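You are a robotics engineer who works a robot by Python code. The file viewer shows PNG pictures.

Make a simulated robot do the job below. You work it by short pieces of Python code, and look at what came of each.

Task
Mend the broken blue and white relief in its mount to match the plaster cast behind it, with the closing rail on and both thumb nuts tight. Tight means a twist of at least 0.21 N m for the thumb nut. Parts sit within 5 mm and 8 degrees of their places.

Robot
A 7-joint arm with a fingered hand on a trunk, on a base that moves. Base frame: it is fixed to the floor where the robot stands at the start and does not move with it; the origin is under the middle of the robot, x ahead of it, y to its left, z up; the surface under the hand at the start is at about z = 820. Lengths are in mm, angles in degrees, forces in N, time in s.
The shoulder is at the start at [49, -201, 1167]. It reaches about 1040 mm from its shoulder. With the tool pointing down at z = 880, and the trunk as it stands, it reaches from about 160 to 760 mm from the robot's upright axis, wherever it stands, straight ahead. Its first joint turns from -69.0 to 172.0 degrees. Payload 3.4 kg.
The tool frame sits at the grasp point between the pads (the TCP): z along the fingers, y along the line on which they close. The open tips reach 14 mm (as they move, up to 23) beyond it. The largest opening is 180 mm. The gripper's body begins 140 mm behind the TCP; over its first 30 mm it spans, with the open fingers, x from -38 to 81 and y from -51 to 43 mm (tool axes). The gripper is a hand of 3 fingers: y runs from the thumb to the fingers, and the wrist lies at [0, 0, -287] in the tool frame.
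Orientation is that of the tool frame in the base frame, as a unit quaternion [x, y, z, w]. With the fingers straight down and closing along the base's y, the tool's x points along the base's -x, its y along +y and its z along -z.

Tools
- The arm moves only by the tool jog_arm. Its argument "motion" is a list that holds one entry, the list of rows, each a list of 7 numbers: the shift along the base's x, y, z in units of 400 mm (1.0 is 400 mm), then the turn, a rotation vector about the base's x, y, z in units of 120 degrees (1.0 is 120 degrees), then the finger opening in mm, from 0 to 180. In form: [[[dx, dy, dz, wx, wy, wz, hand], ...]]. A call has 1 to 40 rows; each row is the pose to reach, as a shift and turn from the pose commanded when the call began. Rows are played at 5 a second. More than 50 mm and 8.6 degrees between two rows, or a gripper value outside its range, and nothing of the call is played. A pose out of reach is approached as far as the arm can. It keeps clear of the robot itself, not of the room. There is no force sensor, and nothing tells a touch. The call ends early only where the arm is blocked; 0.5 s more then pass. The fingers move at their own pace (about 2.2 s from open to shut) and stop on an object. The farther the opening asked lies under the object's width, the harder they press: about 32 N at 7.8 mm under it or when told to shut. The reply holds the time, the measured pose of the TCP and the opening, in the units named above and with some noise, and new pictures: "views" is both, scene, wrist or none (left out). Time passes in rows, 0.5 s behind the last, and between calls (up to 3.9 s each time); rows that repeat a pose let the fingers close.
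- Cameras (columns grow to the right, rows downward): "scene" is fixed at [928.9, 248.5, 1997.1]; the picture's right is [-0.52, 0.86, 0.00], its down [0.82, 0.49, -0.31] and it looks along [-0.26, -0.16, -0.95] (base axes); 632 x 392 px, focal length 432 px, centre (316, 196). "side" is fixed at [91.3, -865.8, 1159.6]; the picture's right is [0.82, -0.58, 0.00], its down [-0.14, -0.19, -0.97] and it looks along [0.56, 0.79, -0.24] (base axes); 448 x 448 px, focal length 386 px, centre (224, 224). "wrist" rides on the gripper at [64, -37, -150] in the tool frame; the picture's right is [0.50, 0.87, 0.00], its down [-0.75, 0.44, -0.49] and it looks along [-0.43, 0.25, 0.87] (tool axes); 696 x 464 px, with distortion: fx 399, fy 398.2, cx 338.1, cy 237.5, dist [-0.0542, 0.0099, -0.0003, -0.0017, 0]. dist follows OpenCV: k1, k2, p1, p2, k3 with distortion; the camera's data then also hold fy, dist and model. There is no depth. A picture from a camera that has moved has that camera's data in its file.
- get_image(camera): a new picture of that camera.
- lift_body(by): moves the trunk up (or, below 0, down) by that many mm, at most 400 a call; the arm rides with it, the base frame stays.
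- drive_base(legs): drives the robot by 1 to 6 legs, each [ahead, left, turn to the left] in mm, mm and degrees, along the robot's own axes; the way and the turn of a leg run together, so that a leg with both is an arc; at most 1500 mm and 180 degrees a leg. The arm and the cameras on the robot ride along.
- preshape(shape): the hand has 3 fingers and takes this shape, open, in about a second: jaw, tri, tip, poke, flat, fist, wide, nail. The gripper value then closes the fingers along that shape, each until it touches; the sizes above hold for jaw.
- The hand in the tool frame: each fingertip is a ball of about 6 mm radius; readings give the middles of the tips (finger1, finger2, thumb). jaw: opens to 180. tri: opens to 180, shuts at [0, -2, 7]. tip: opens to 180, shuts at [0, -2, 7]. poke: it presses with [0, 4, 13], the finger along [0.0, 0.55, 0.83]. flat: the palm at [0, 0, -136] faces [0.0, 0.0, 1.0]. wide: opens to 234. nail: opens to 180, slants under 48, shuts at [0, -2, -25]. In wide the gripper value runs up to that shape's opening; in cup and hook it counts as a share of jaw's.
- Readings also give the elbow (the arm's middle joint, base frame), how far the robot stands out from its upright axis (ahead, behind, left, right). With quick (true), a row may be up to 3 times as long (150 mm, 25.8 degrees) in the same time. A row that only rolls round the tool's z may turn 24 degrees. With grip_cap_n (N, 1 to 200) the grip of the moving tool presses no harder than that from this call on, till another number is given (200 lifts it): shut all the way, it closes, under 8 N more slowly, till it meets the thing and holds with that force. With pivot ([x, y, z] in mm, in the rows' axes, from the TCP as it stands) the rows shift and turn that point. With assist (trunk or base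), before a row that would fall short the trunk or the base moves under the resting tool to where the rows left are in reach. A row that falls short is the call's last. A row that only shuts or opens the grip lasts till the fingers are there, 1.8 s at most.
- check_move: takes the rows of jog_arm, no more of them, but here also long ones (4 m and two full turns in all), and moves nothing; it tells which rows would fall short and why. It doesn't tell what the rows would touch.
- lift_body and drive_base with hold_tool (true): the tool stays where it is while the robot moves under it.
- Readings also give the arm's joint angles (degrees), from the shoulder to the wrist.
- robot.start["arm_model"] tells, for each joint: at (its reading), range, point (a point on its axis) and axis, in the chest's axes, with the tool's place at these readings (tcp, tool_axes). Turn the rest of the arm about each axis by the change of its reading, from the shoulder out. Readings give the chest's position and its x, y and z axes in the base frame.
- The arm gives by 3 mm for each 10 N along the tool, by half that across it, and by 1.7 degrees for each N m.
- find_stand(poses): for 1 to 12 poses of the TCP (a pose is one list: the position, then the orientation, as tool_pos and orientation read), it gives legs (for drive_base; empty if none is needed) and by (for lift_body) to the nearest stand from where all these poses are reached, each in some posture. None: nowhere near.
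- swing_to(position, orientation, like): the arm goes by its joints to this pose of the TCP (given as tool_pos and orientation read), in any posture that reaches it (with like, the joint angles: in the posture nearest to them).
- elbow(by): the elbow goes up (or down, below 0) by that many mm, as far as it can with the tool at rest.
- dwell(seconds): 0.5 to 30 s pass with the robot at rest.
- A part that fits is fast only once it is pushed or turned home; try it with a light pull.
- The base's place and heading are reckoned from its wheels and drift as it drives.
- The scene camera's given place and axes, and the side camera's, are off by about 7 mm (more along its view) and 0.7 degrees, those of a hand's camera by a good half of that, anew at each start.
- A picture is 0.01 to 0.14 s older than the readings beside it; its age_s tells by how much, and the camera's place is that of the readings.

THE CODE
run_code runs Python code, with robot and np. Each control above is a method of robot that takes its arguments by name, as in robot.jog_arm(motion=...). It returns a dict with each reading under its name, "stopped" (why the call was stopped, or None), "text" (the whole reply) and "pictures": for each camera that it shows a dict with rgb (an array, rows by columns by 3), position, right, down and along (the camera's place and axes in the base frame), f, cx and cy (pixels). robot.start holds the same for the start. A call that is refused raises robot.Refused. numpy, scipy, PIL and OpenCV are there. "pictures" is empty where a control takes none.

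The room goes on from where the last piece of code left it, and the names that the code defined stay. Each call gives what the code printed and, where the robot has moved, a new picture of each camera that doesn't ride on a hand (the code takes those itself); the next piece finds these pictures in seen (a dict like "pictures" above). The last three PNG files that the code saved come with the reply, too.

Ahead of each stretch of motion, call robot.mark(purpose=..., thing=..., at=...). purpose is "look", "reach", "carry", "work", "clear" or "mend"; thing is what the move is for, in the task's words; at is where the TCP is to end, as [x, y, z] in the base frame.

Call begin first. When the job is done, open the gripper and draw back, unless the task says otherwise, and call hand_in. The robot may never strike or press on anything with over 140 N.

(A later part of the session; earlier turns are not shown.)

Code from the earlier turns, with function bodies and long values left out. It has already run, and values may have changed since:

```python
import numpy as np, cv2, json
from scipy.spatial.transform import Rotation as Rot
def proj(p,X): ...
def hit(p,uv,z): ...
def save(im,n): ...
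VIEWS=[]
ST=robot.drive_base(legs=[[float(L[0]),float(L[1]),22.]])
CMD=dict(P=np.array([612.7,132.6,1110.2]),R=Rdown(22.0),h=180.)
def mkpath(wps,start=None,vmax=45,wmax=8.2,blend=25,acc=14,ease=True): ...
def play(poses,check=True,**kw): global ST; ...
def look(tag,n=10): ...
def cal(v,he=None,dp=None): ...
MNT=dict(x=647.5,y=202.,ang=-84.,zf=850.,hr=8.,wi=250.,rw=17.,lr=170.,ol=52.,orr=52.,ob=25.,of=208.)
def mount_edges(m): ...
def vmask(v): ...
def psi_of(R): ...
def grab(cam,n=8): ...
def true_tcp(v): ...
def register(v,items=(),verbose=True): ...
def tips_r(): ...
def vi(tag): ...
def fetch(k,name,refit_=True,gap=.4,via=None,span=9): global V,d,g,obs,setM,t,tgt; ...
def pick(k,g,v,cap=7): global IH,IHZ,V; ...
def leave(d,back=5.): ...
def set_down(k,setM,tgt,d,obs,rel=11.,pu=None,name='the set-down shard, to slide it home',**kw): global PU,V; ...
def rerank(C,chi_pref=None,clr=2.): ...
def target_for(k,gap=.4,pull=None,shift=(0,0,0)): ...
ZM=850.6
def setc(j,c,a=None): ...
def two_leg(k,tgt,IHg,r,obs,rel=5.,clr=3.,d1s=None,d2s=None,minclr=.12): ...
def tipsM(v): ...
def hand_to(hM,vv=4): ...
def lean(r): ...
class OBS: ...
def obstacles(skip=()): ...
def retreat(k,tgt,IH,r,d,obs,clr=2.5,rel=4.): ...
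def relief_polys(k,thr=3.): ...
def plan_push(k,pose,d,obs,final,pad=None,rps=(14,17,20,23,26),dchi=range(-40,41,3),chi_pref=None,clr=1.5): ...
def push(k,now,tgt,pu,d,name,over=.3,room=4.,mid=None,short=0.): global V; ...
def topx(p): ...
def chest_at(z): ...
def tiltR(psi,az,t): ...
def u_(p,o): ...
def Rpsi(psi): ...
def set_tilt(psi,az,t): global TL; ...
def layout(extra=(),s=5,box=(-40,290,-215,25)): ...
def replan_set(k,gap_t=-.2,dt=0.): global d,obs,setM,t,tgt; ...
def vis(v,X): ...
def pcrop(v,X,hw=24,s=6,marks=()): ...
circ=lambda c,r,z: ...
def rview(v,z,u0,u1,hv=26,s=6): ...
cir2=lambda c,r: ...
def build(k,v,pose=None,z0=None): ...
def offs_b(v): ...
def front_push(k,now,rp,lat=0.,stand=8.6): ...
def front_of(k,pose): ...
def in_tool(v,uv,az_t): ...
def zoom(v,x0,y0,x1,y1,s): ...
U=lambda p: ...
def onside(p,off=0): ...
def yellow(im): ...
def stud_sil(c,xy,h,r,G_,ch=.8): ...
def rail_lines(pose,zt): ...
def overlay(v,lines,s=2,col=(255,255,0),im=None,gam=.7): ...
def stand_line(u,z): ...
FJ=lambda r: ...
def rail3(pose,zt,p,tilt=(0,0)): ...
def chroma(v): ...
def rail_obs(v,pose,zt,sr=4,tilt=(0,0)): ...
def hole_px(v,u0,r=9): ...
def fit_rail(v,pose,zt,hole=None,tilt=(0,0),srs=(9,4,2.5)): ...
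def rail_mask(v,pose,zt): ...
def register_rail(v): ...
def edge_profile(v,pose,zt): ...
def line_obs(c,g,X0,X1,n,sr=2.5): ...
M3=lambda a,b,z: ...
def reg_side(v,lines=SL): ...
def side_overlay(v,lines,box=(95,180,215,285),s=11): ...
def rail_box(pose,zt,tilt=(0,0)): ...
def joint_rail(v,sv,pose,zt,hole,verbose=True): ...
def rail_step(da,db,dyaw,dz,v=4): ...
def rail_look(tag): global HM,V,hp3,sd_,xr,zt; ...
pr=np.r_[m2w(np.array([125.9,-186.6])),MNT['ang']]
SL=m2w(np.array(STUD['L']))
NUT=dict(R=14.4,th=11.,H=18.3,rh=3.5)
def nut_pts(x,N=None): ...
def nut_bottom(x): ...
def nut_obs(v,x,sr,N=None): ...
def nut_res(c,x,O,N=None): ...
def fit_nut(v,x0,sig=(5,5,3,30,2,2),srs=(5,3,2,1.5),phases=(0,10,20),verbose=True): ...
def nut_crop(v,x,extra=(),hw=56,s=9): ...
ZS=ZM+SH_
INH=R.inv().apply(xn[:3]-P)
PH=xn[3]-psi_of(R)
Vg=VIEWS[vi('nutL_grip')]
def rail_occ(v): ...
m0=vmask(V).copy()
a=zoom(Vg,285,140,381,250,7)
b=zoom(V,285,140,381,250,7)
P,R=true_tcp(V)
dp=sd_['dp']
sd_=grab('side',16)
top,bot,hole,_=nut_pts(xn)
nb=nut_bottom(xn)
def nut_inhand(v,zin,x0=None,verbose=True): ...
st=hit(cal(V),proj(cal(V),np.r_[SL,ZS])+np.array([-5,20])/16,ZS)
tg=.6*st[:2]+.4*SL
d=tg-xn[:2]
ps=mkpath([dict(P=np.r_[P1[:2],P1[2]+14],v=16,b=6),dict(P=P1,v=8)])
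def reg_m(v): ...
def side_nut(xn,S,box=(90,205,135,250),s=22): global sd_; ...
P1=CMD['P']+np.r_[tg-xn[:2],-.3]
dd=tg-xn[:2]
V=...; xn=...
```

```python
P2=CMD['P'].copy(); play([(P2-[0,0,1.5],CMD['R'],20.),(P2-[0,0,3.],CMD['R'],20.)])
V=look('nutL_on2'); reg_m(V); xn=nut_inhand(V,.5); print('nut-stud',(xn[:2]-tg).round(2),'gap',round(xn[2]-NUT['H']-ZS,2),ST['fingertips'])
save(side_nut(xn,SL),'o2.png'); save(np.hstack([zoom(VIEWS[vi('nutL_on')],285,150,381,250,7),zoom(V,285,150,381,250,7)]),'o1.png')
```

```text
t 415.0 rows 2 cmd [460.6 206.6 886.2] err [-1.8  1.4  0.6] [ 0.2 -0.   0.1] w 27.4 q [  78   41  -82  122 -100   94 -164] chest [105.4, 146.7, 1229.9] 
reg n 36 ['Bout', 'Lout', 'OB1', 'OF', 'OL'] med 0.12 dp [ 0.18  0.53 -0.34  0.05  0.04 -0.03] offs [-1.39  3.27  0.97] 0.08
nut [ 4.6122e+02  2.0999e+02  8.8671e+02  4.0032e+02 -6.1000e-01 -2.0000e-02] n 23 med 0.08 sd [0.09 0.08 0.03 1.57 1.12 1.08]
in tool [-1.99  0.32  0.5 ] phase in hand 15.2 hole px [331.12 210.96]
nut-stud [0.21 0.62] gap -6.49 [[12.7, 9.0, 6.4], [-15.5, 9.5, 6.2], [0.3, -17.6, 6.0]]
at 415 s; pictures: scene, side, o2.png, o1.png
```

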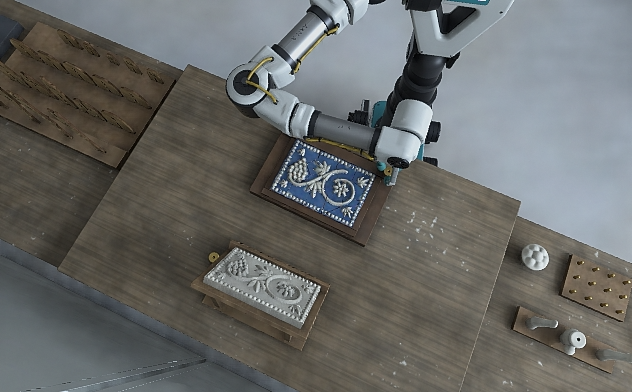

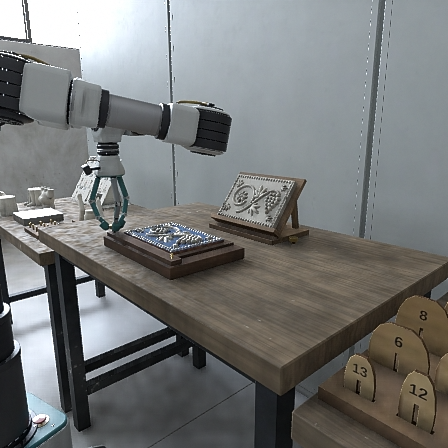

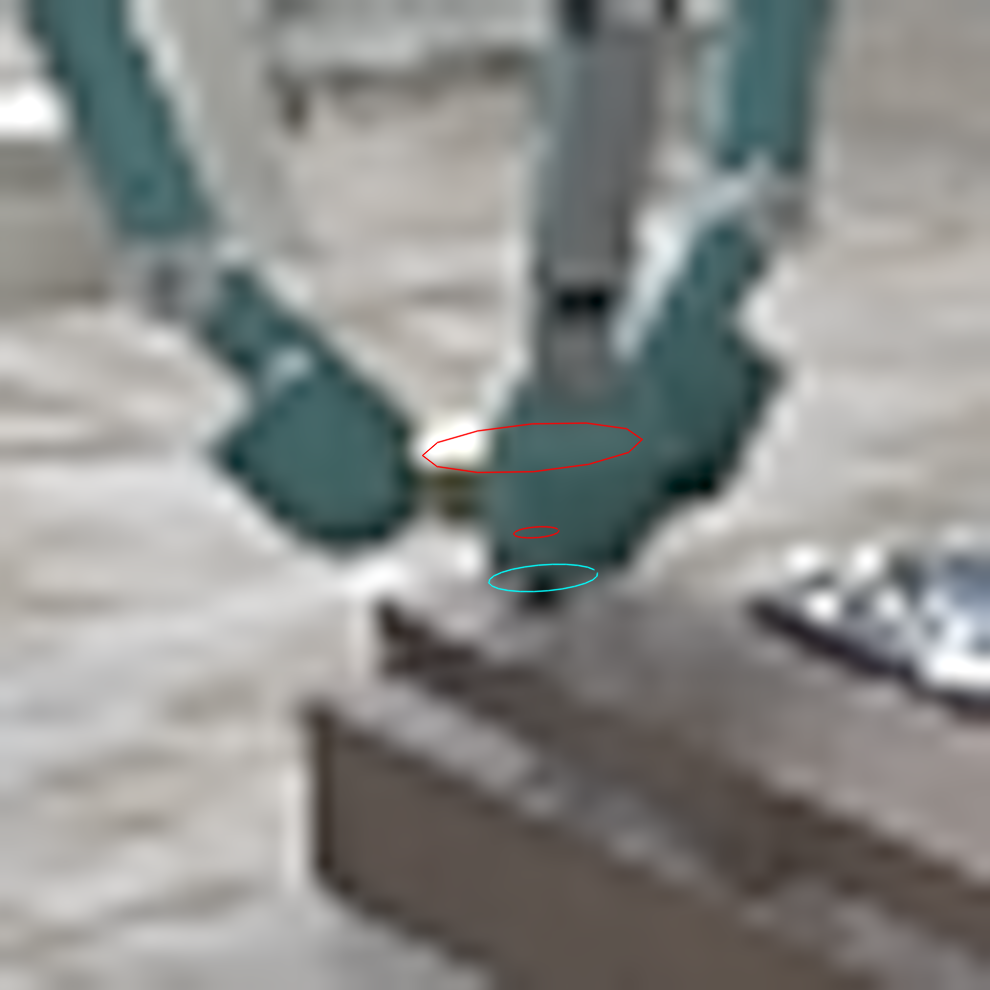

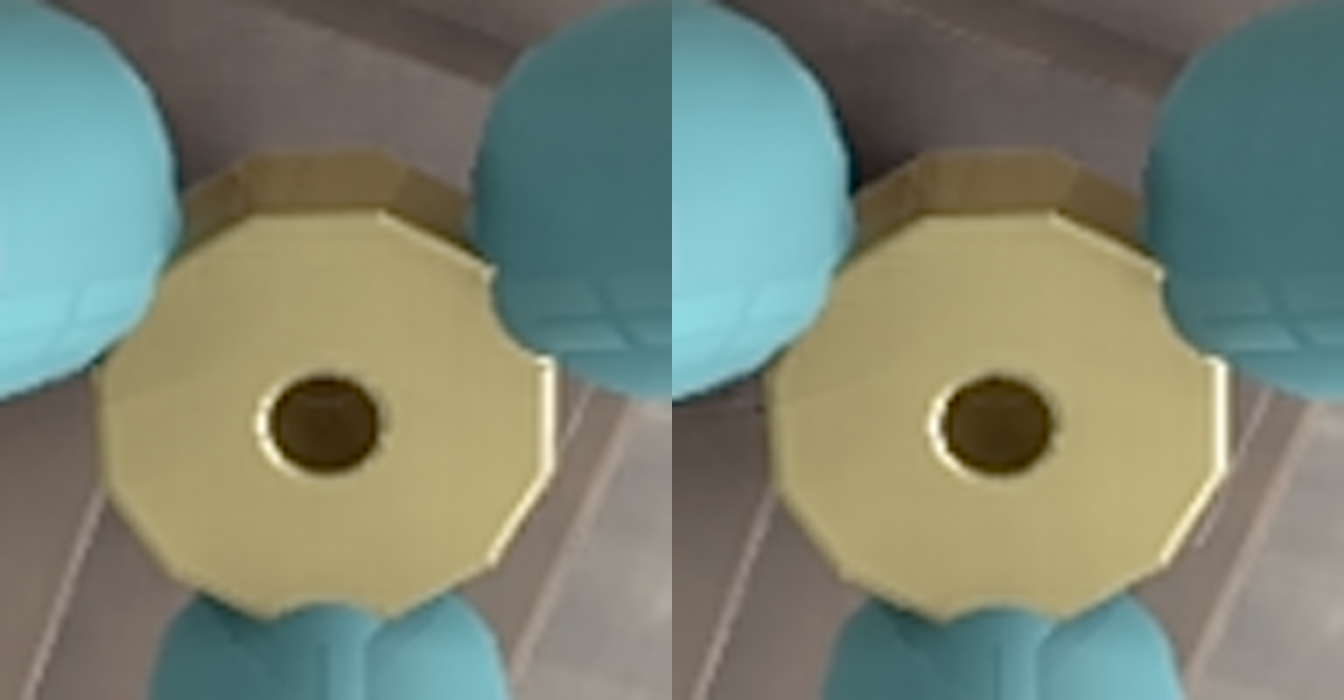

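```python
P2=CMD['P'].copy()+[-.1,-.4,0]; play([(P2-[0,0,1.3],CMD['R'],20.),(P2-[0,0,2.6],CMD['R'],20.)])
V=look('nutL_on3'); reg_m(V); xn=nut_inhand(V,.5); print('nut-stud',(xn[:2]-tg).round(2),'gap',round(xn[2]-NUT['H']-ZS,2),ST['fingertips'])
save(side_nut(xn,SL),'o2.png'); save(np.hstack([zoom(VIEWS[vi('nutL_on2')],285,150,381,250,7),zoom(V,285,150,381,250,7)]),'o1.png')
```

```text
t 415.6 rows 2 cmd [460.5 206.2 883.6] err [-3.   1.8  1.7] [ 0.3 -0.  -0. ] w 27.4 q [  79   41  -83  122 -100   93 -163] chest [106.7, 147.3, 1226.6] 
reg n 38 ['Bout', 'Lout', 'OB1', 'OF', 'OL'] med 0.09 dp [ 0.65 -0.13 -0.66  0.02  0.06 -0.02] offs [-1.21  3.49  2.13] 0.07
nut [ 4.6164e+02  2.0962e+02  8.8527e+02  4.0189e+02 -1.9000e-01  6.6000e-01] n 23 med 0.05 sd [0.09 0.08 0.03 1.78 1.04 1.05]
in tool [-2.34  0.16  0.5 ] phase in hand 16.8 hole px [330.36 211.44]
nut-stud [0.64 0.25] gap -7.93 [[12.1, 8.2, 5.9], [-15.5, 9.5, 6.2], [0.3, -17.6, 6.0]]
at 416 s; pictures: scene, side, o2.png, o1.png
```

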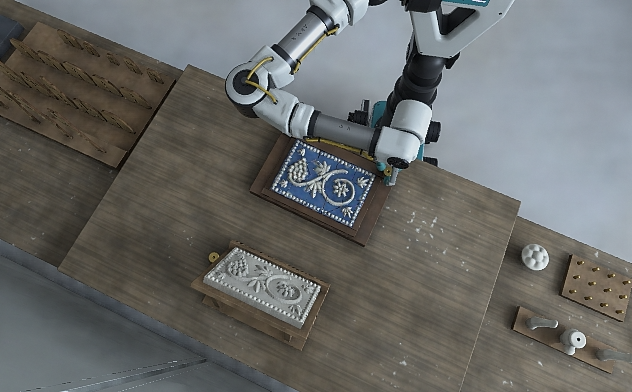

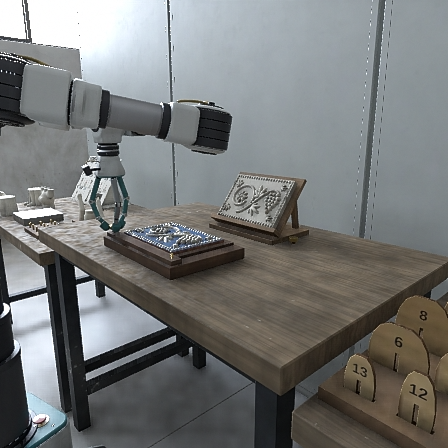

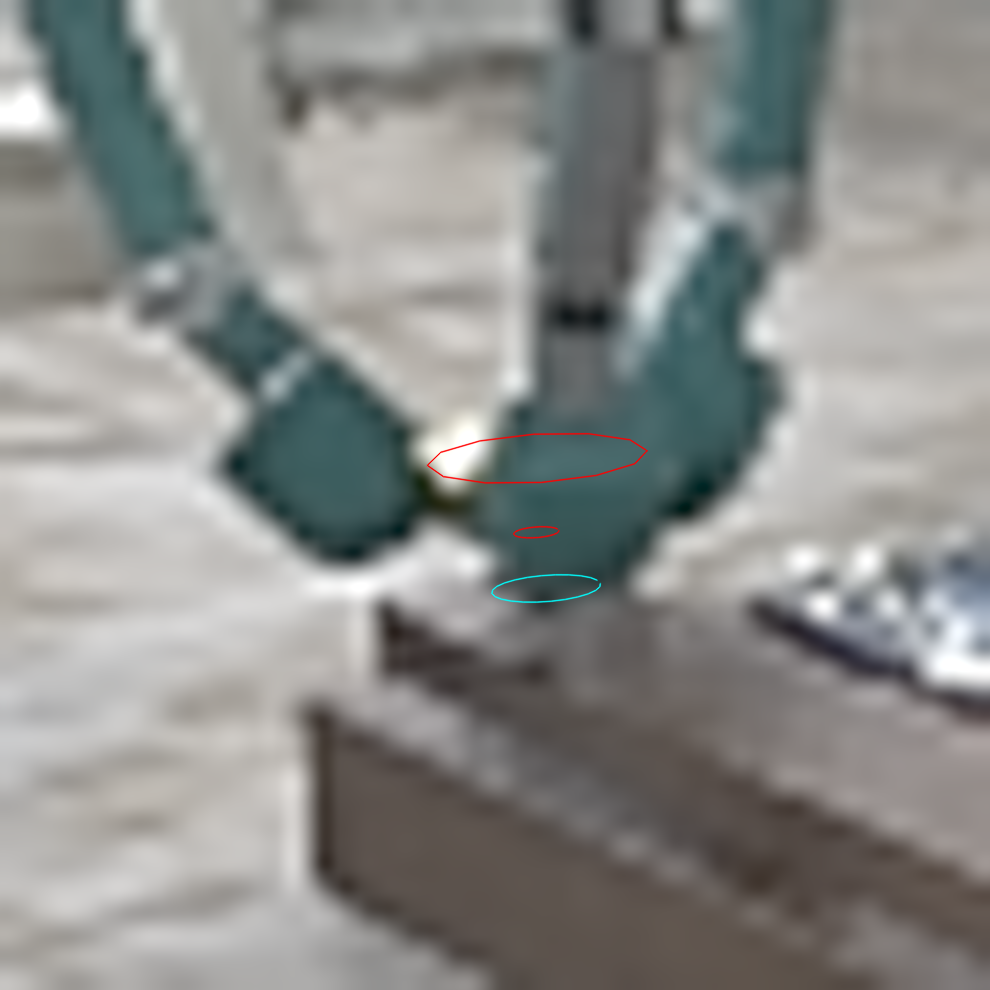

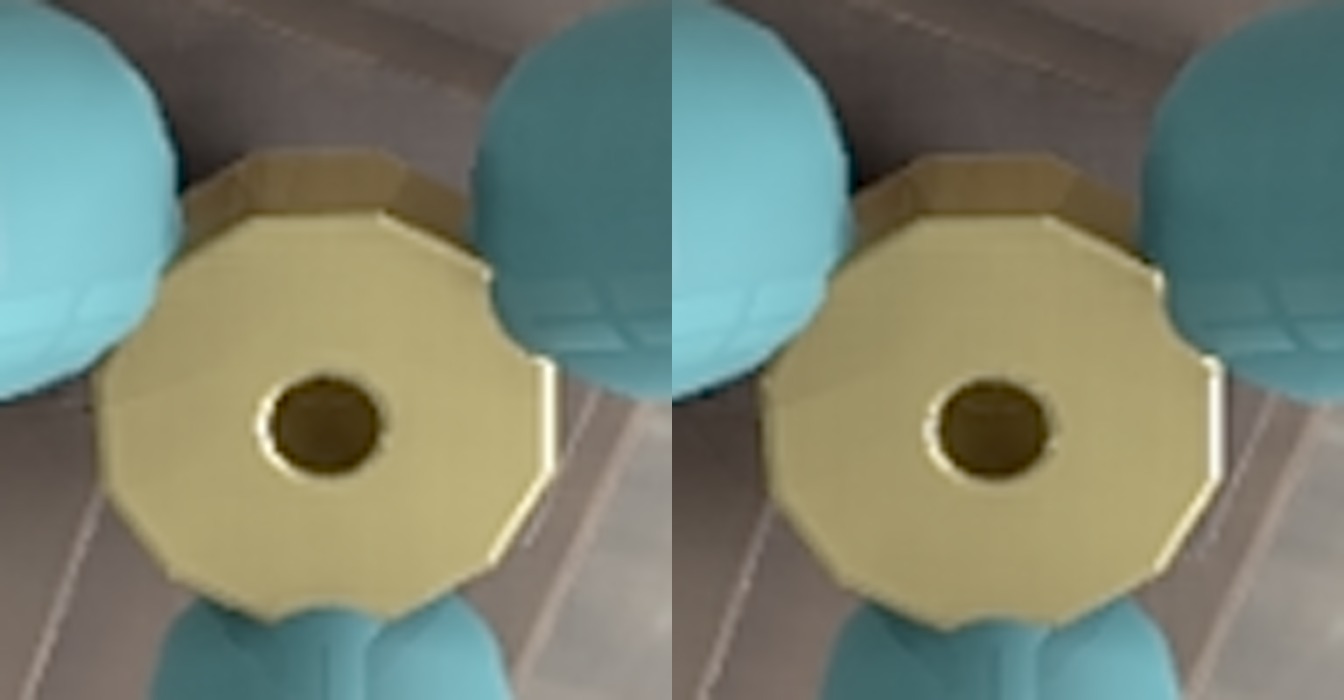

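```python
PSI=385.
def incs(total,vmax=23.5,first=(8,16),last=(15,7)):
    a=abs(total); f=list(first); l=list(last)
    if a<sum(f)+sum(l)+5: n=max(1,int(np.ceil(a/8.))); return np.sign(total)*np.full(n,a/n)
    m=a-sum(f)-sum(l); n=int(np.ceil(m/vmax)); return np.sign(total)*np.array(f+[m/n]*n+l)
def roll(seq,**kw):
    """seq: list of (dpsi, dP(3), h) increments; unwrapped rows about the base's z"""
    global PSI,ST
    rows=[];a=0;d=np.zeros(3)
    for dpsi,dP,h in seq:
        a+=dpsi; d=d+np.array(dP,float); rows.append(list(d/400)+[0,0,a/120,float(h)])
    c=robot.check_move(motion=[rows])
    if 'would fall short' in c: raise RuntimeError(c['would fall short'])
    r=robot.jog_arm(motion=[rows],views='none',**kw); ST=r; PSI+=a
    CMD.update(P=CMD['P']+d,R=Rot.from_euler('z',a,degrees=True)*CMD['R'],h=seq[-1][2])
    e=np.array(r['tool_pos'])-CMD['P']; er=(Rot.from_quat(r['orientation'])*CMD['R'].inv()).as_rotvec(degrees=True)
    print('t',r['time_s'],'rows',len(rows),'psi',round(PSI,1),'cmd',CMD['P'].round(1),'err',e.round(1),er.round(2),'w',r['width'],'q7',r['joint angles'][6],'tips',r['fingertips'],'STOP '+str(r['stopped']) if r['stopped'] else '')
    if r['stopped'] or np.linalg.norm(e)>8 or np.linalg.norm(er)>4: print(r['text']); raise RuntimeError('stopped')
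robot.mark(purpose='work',thing='left thumb nut',at=list(CMD['P']+[1.5,-.2,0]))
ii=incs(-165,first=(4,8,16)); seq=[(a,[.75,-.1,0] if k<2 else [0,0,0],20.) for k,a in enumerate(ii)]; print(ii)
roll(seq)
V=look('nutL_t1'); reg_m(V); xn=nut_inhand(V,.5); print('nut-stud',(xn[:2]-tg).round(2),'gap',round(xn[2]-NUT['H']-ZS,2))
save(side_nut(xn,SL),'o2.png'); save(overlay(V,list(mount_edges(MNT).values()),col=(255,0,0)),'o1.png'); save(nut_crop(V,xn),'o3.png')
```

```text
[ -4.  -8. -16. -23. -23. -23. -23. -23. -15.  -7.]
t 418.1 rows 10 psi 220.0 cmd [462.  206.  883.6] err [-1.1  2.8  1.7] [ 0.11  0.01 -0.48] w 27.5 q7 0.0 tips [[15.0, 8.7, 6.7], [-12.7, 8.3, 5.8], [0.3, -17.9, 6.5]] 
reg n 10 ['Lout', 'OL'] med 0.36 dp [ 0.05 -0.53 -1.3  -0.02  0.04  0.07] offs [-1.42  2.7   0.05] -0.34
nut [ 4.5963e+02  2.0924e+02  8.8319e+02  2.4058e+02 -1.0000e-02 -5.0000e-01] n 22 med 0.06 sd [0.09 0.09 0.03 1.81 1.06 1.02]
in tool [-0.84 -0.73  0.5 ] phase in hand 20.9 hole px [330.28 207.64]
nut-stud [-1.37 -0.13] gap -10.01
at 418 s; pictures: scene, side, o2.png, o1.png, o3.png
```

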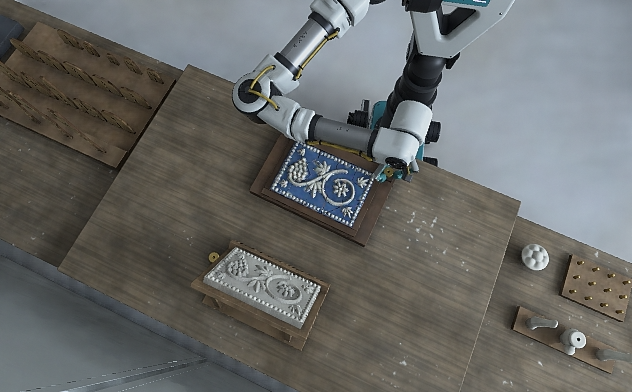

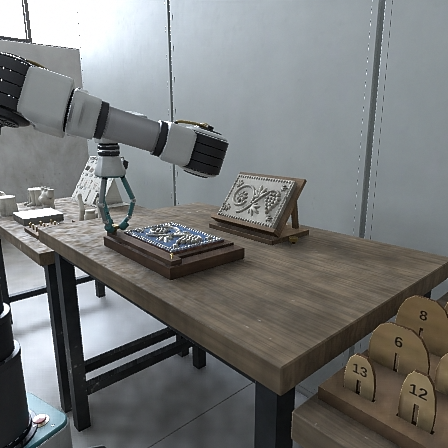

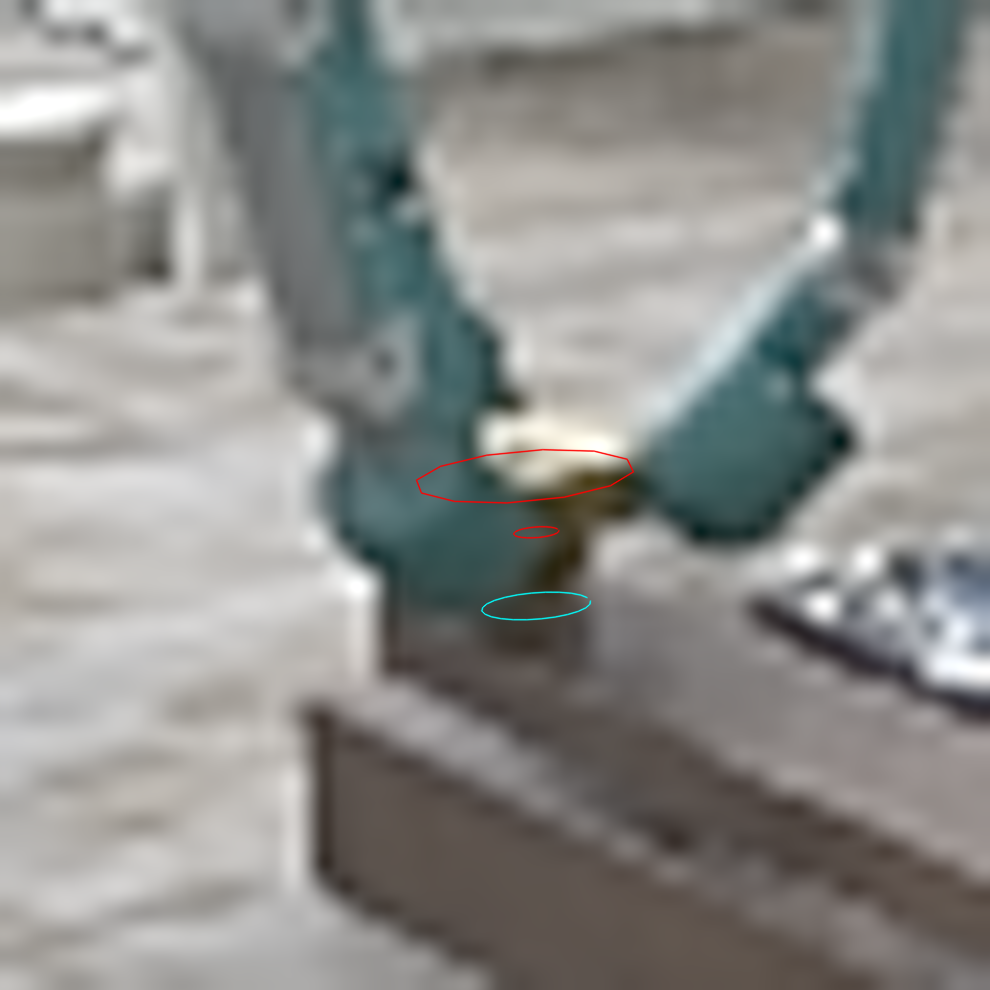

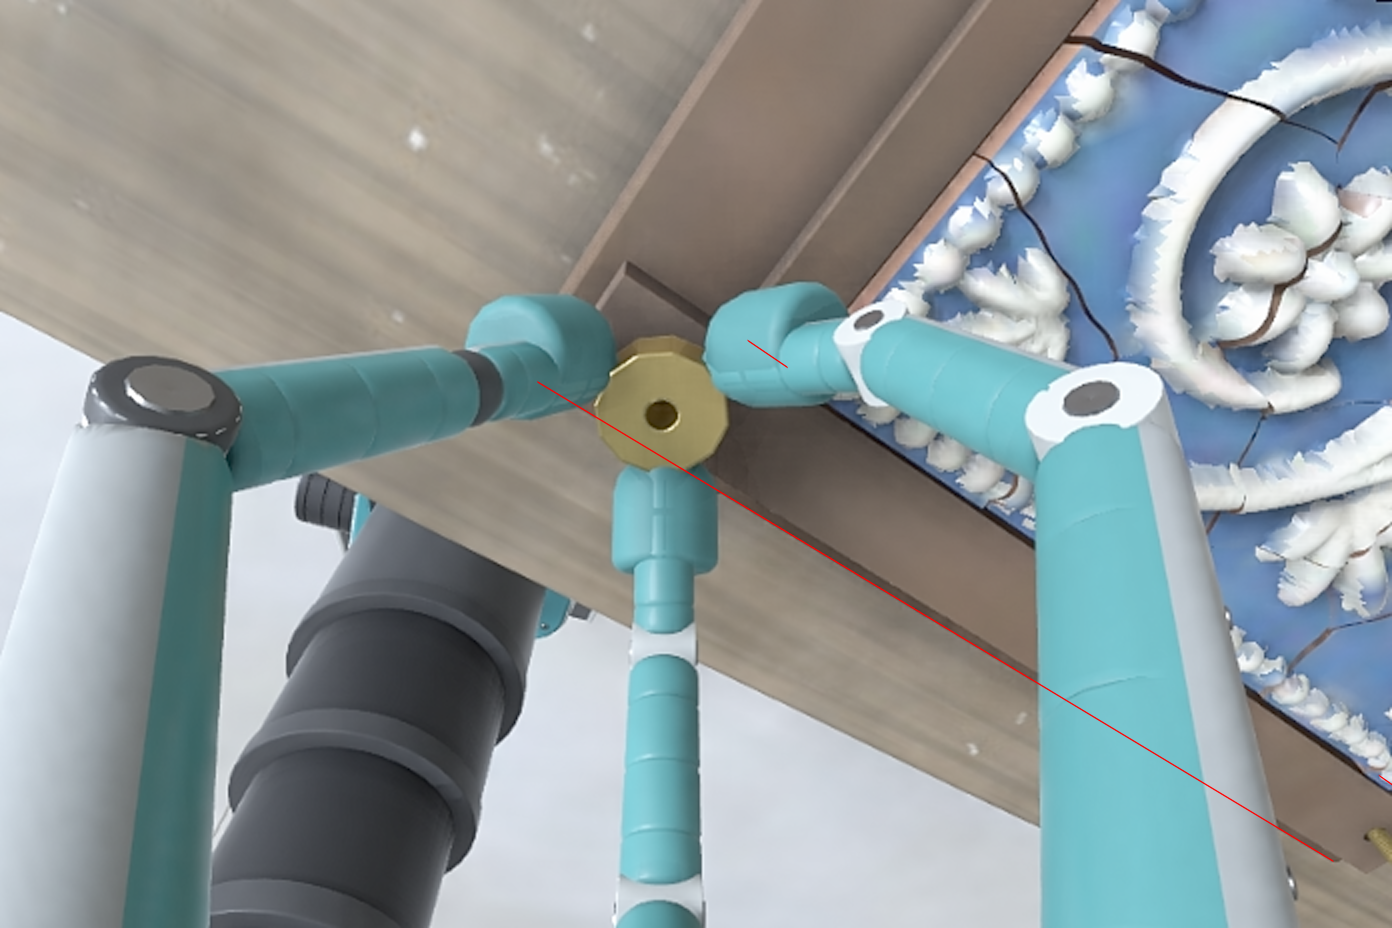

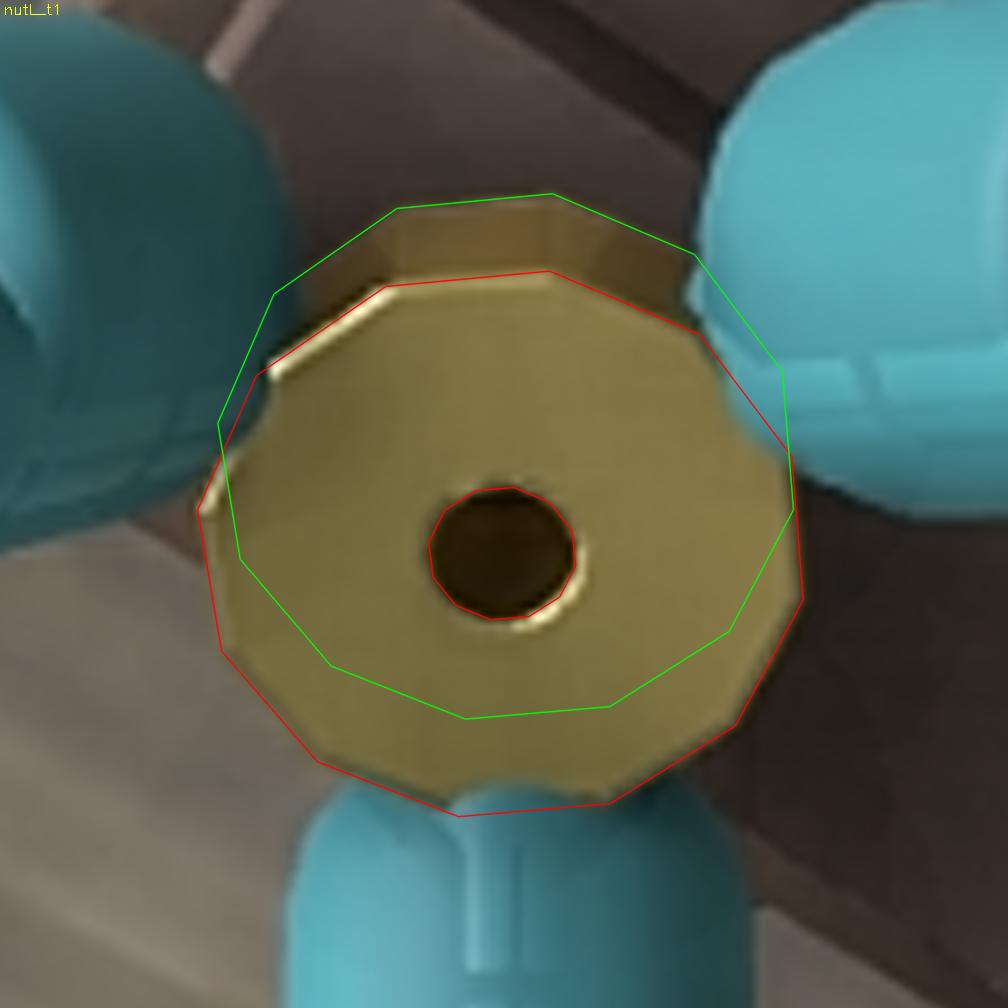

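```python
ii=incs(-163); roll([(a,[0,0,0],20.) for a in ii])
V=look('nutL_t2'); reg_m(V); xn=nut_inhand(V,.5); print('nut-stud',(xn[:2]-tg).round(2),'gap',round(xn[2]-NUT['H']-ZS,2),ST['joint angles'])
save(side_nut(xn,SL),'o2.png'); save(overlay(V,list(mount_edges(MNT).values()),col=(255,0,0)),'o1.png'); save(nut_crop(V,xn),'o3.png')
```

```text
t 420.4 rows 9 psi 57.0 cmd [462.  206.  883.6] err [-2.4  0.6 -0.3] [ 0.22  0.05 -0.18] w 27.0 q7 162.4 tips [[13.2, 9.1, 6.1], [-16.1, 9.0, 6.5], [-0.3, -16.9, 6.1]] 
reg n 32 ['Lout', 'OF', 'OL'] med 0.08 dp [-1.01  1.14 -0.41 -0.02  0.02  0.01] offs [-2.43  2.39  2.04] -0.15
nut [ 4.6120e+02  2.0937e+02  8.8518e+02  4.3326e+02 -7.9000e-01  7.0000e-02] n 25 med 0.13 sd [0.09 0.1  0.03 1.61 1.03 1.07]
in tool [-1.91  0.17  0.5 ] phase in hand 16.4 hole px [330.9  210.63]
nut-stud [ 0.19 -0.  ] gap -8.02 [67.4, 39.8, -70.0, 122.2, -104.9, 102.6, 162.4]
at 420 s; pictures: scene, side, o2.png, o1.png, o3.png
```

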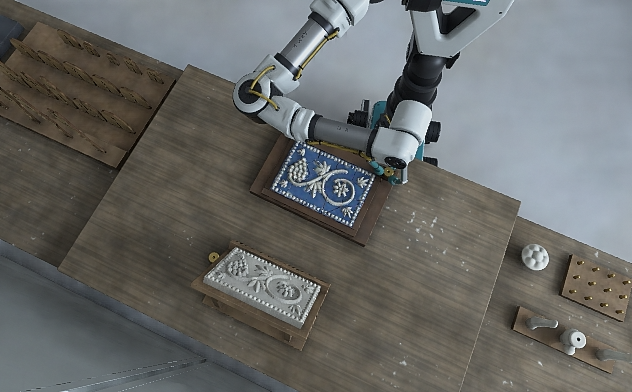

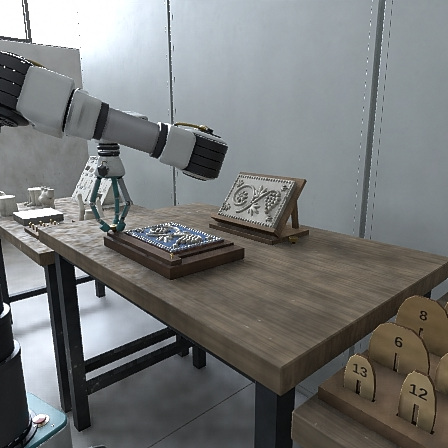

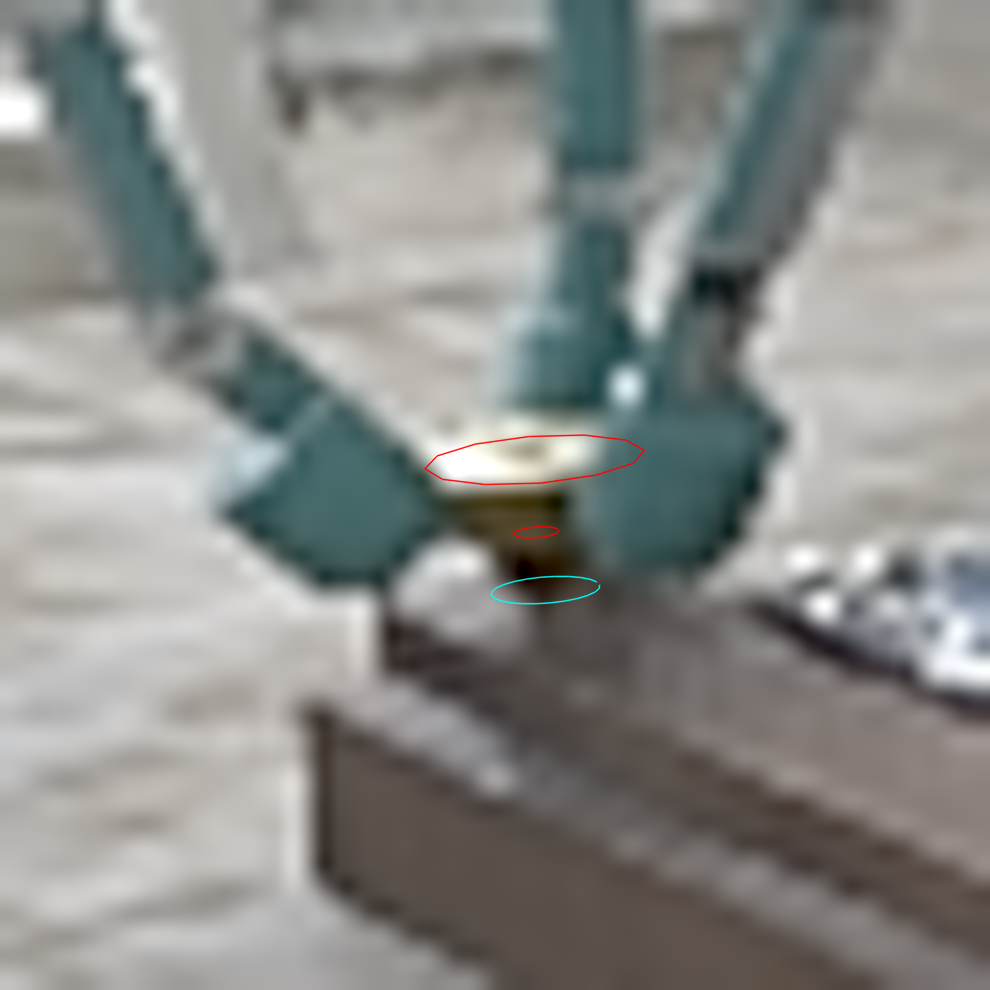

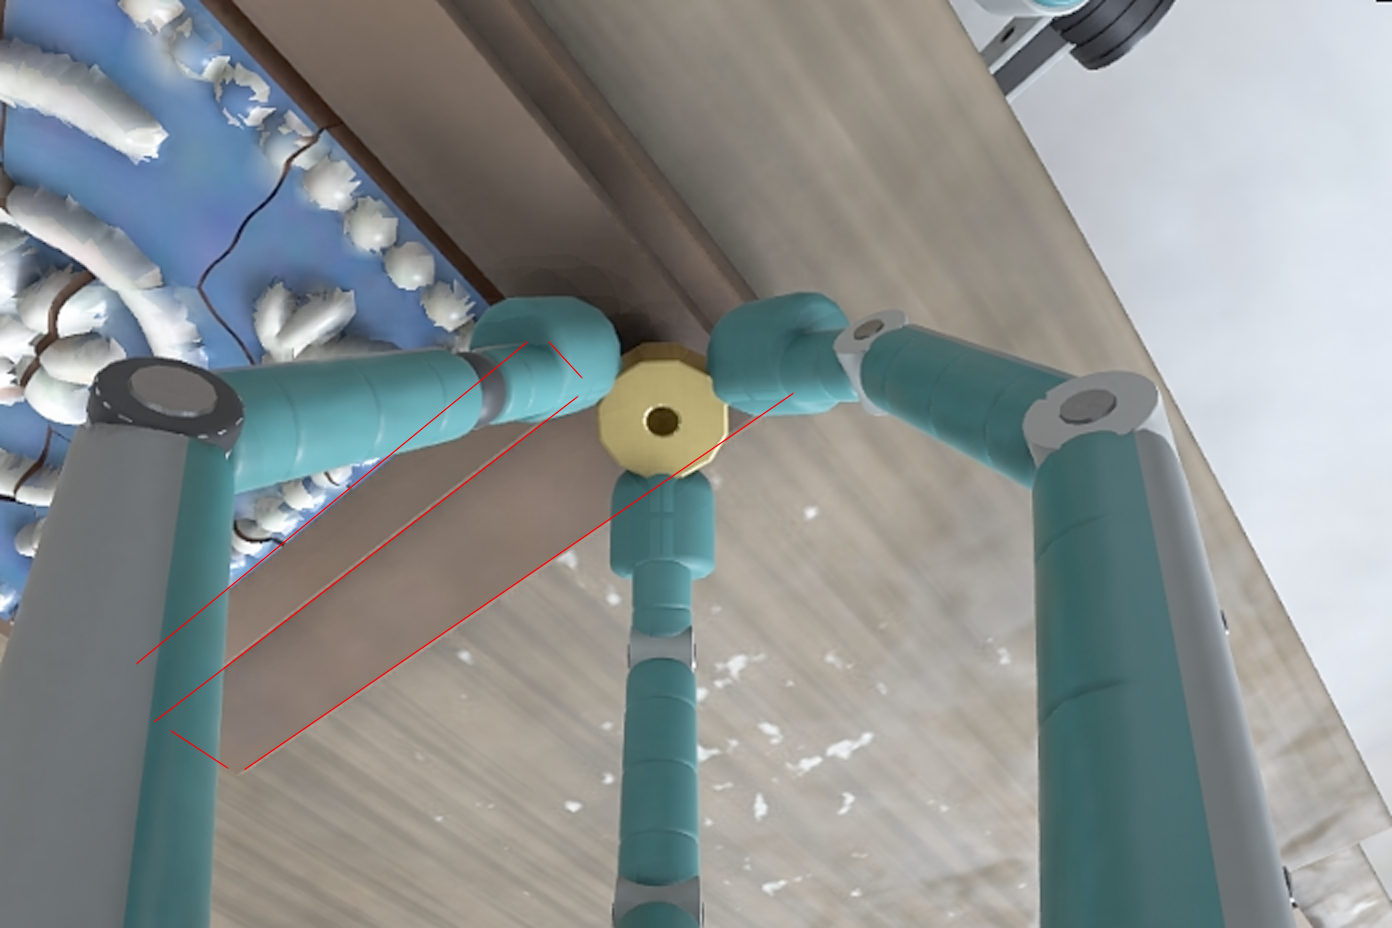

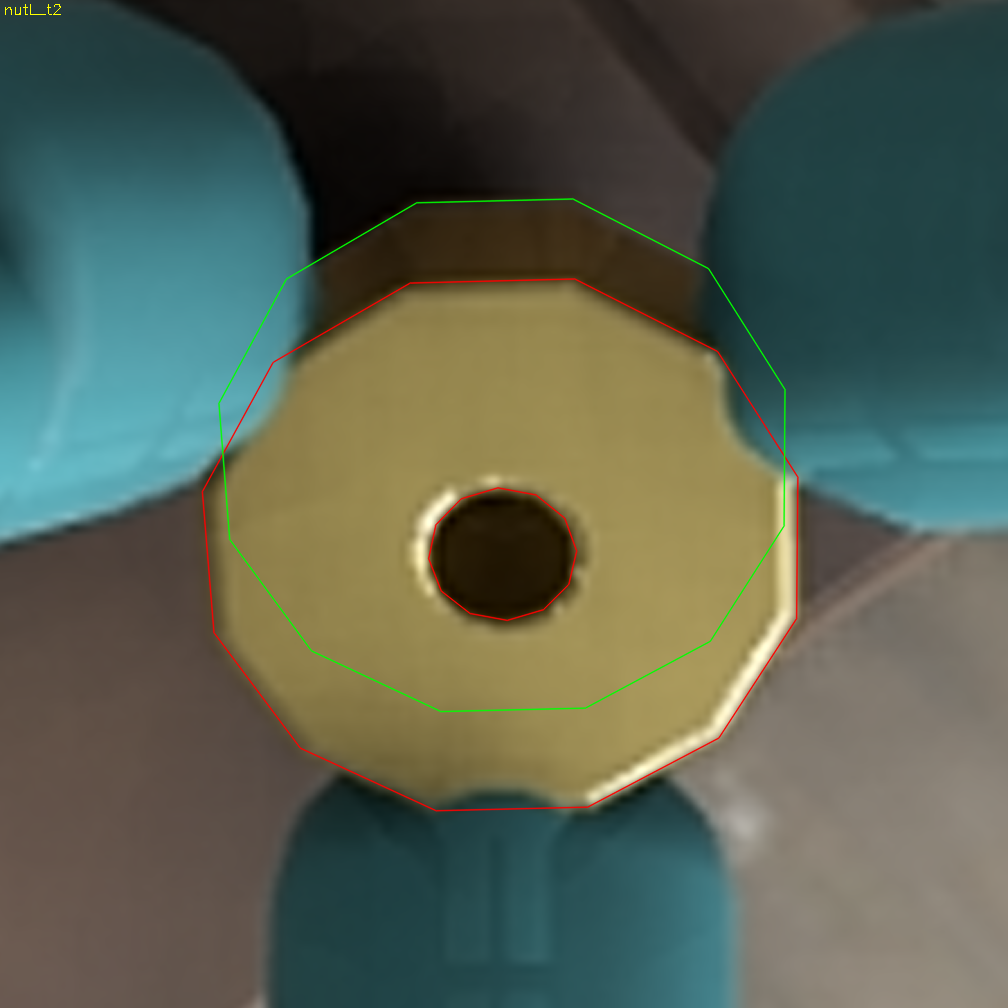

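```python
def backroll(total,dP=(0,0,0),h=37.):
    ii=incs(total,first=(10,18),last=(16,8)); n=len(ii)
    roll([(0,[0,0,0],h)]+[(a,np.array(dP)/n,h) for a in ii])
def nut_free(v,S,z0,ph,verbose=True):
    """nut pose with its xy held to the stud"""
    x=fit_nut(v,np.r_[S,z0,ph,0,0],sig=(.25,.25,3,30,1,1),phases=(-8,0,8),verbose=verbose); P,R=true_tcp(v)
    if verbose: print('in tool',R.inv().apply(x[:3]-P).round(2),'phase in hand',round((x[3]-psi_of(R))%30,1),'hole px',proj(cal(v),x[:3]).round(2),'bottom over rail',round(x[2]-NUT['H']-ZM-12,2))
    return x
backroll(328,dP=(.3,0,-.5))
V=look('nutL_o1'); reg_m(V); xn=nut_free(V,tg,884.5,xn[3])
SDS=[]; im=side_nut(xn,SL); SDS.append(sd_['rgb'].copy()); save(im,'o2.png'); save(nut_crop(V,xn),'o3.png')
```

```text
t 425.2 rows 17 psi 385.0 cmd [462.3 206.  883.1] err [-2.   1.9  1. ] [ 0.12  0.22 -0.39] w 37.6 q7 -162.9 tips [[21.1, 12.4, 6.9], [-21.2, 11.8, 6.8], [0.0, -25.1, 6.9]] 
reg n 44 ['Bout', 'Lout', 'OB1', 'OF', 'OL'] med 0.17 dp [ 0.29  0.12  0.22  0.06 -0.04 -0.06] offs [-1.37  3.26  0.79] -0.32
nut [ 4.6140e+02  2.0965e+02  8.8491e+02  4.3729e+02 -2.1000e-01 -7.0000e-02] n 29 med 0.1 sd [0.16 0.09 0.39 1.4  0.75 0.78]
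in tool [-0.43  0.47 -0.98] phase in hand 22.6 hole px [333.25 209.74] bottom over rail 4.01
at 425 s; pictures: scene, side, o2.png, o3.png
```

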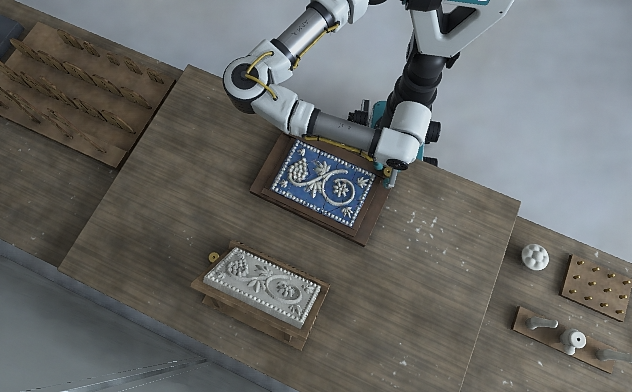

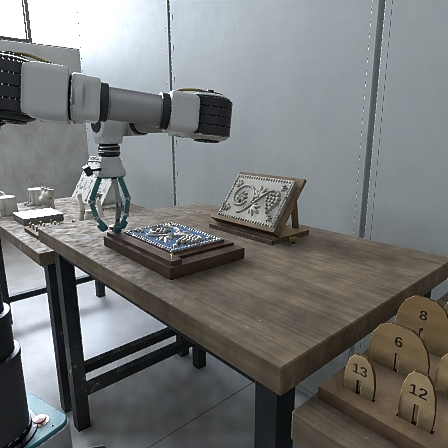

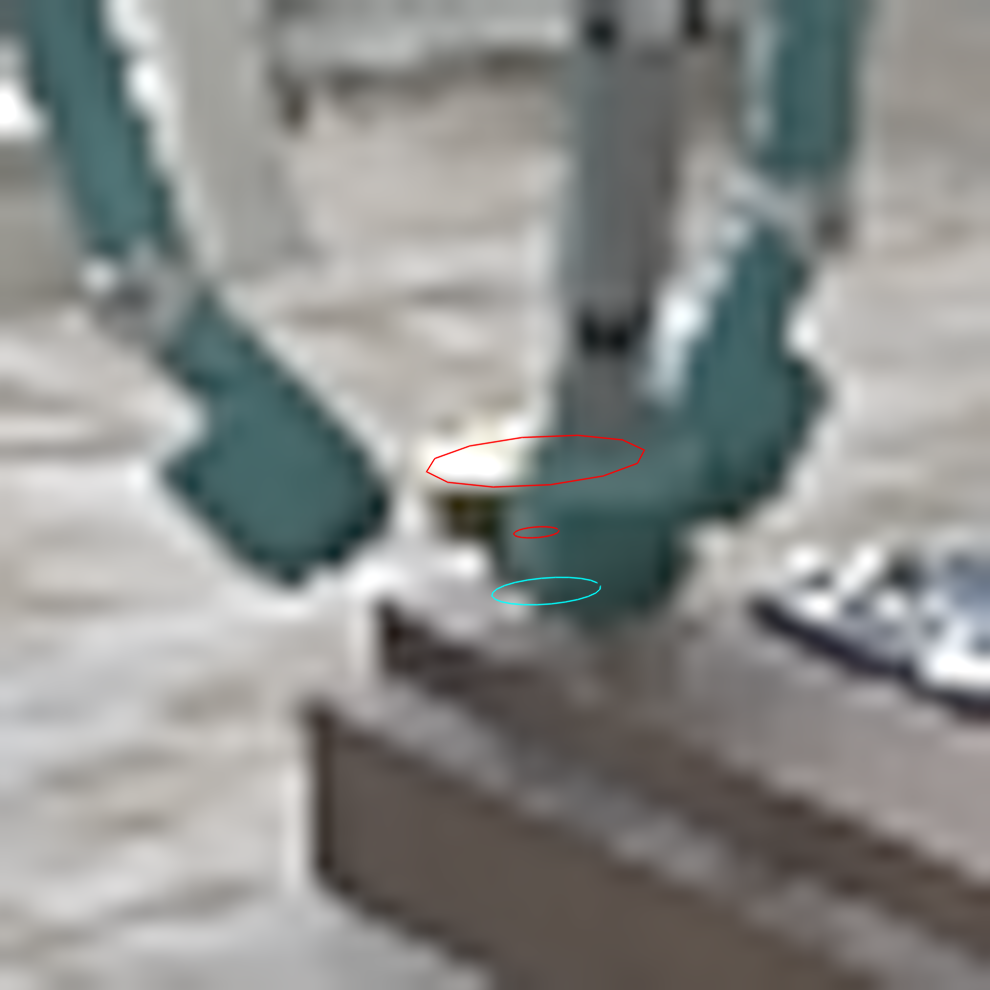

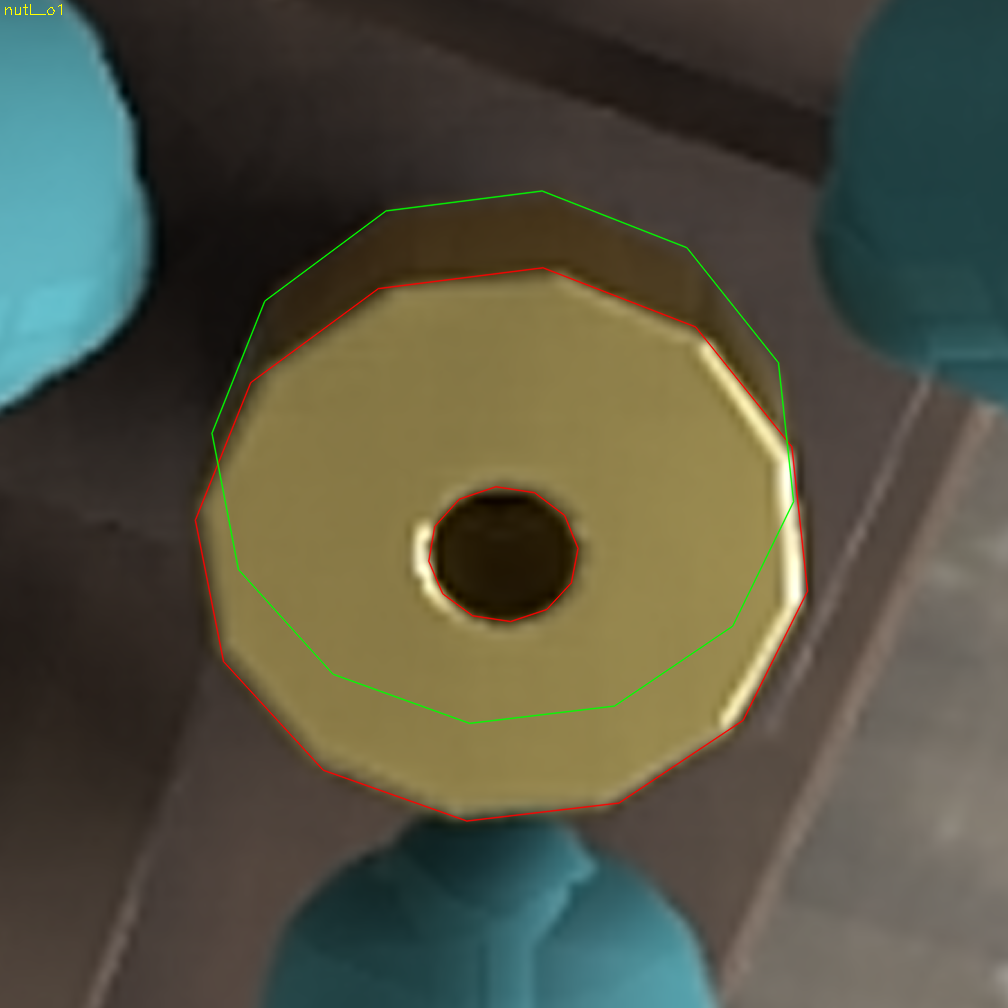

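```python
def stroke(total,dz=0.,h=20.,**kw):
    ii=incs(total); n=len(ii)
    roll([(0,[0,0,0],29.),(0,[0,0,0],h)]+[(a,[0,0,dz/n],h) for a in ii],**kw)
stroke(-330,-.6)
V=look('nutL_t3'); reg_m(V); x_=nut_free(V,tg,xn[2]-.8,xn[3]); save(nut_crop(V,x_),'o1.png')
im=side_nut(x_,SL); save(im,'o2.png')
```

```text
t 430.2 rows 19 psi 55.0 cmd [462.3 206.  882.5] err [-1.5  3.6 -0. ] [ 0.11  0.02 -0.18] w 27.6 q7 164.2 tips [[16.3, 7.7, 5.6], [-14.9, 8.2, 5.7], [-0.3, -16.9, 4.8]] 
reg n 30 ['Lout', 'OF', 'OL'] med 0.08 dp [ 0.94  0.52 -0.46 -0.03  0.02 -0.02] offs [-1.3   3.18  0.92] -0.06
nut [ 4.6136e+02  2.0951e+02  8.8367e+02  4.3686e+02 -1.5000e-01 -1.5000e-01] n 25 med 0.13 sd [0.11 0.14 0.36 1.93 0.8  0.82]
in tool [-0.49  0.19 -0.2 ] phase in hand 21.9 hole px [332.6  208.72] bottom over rail 2.77
at 430 s; pictures: scene, side, o1.png, o2.png
```

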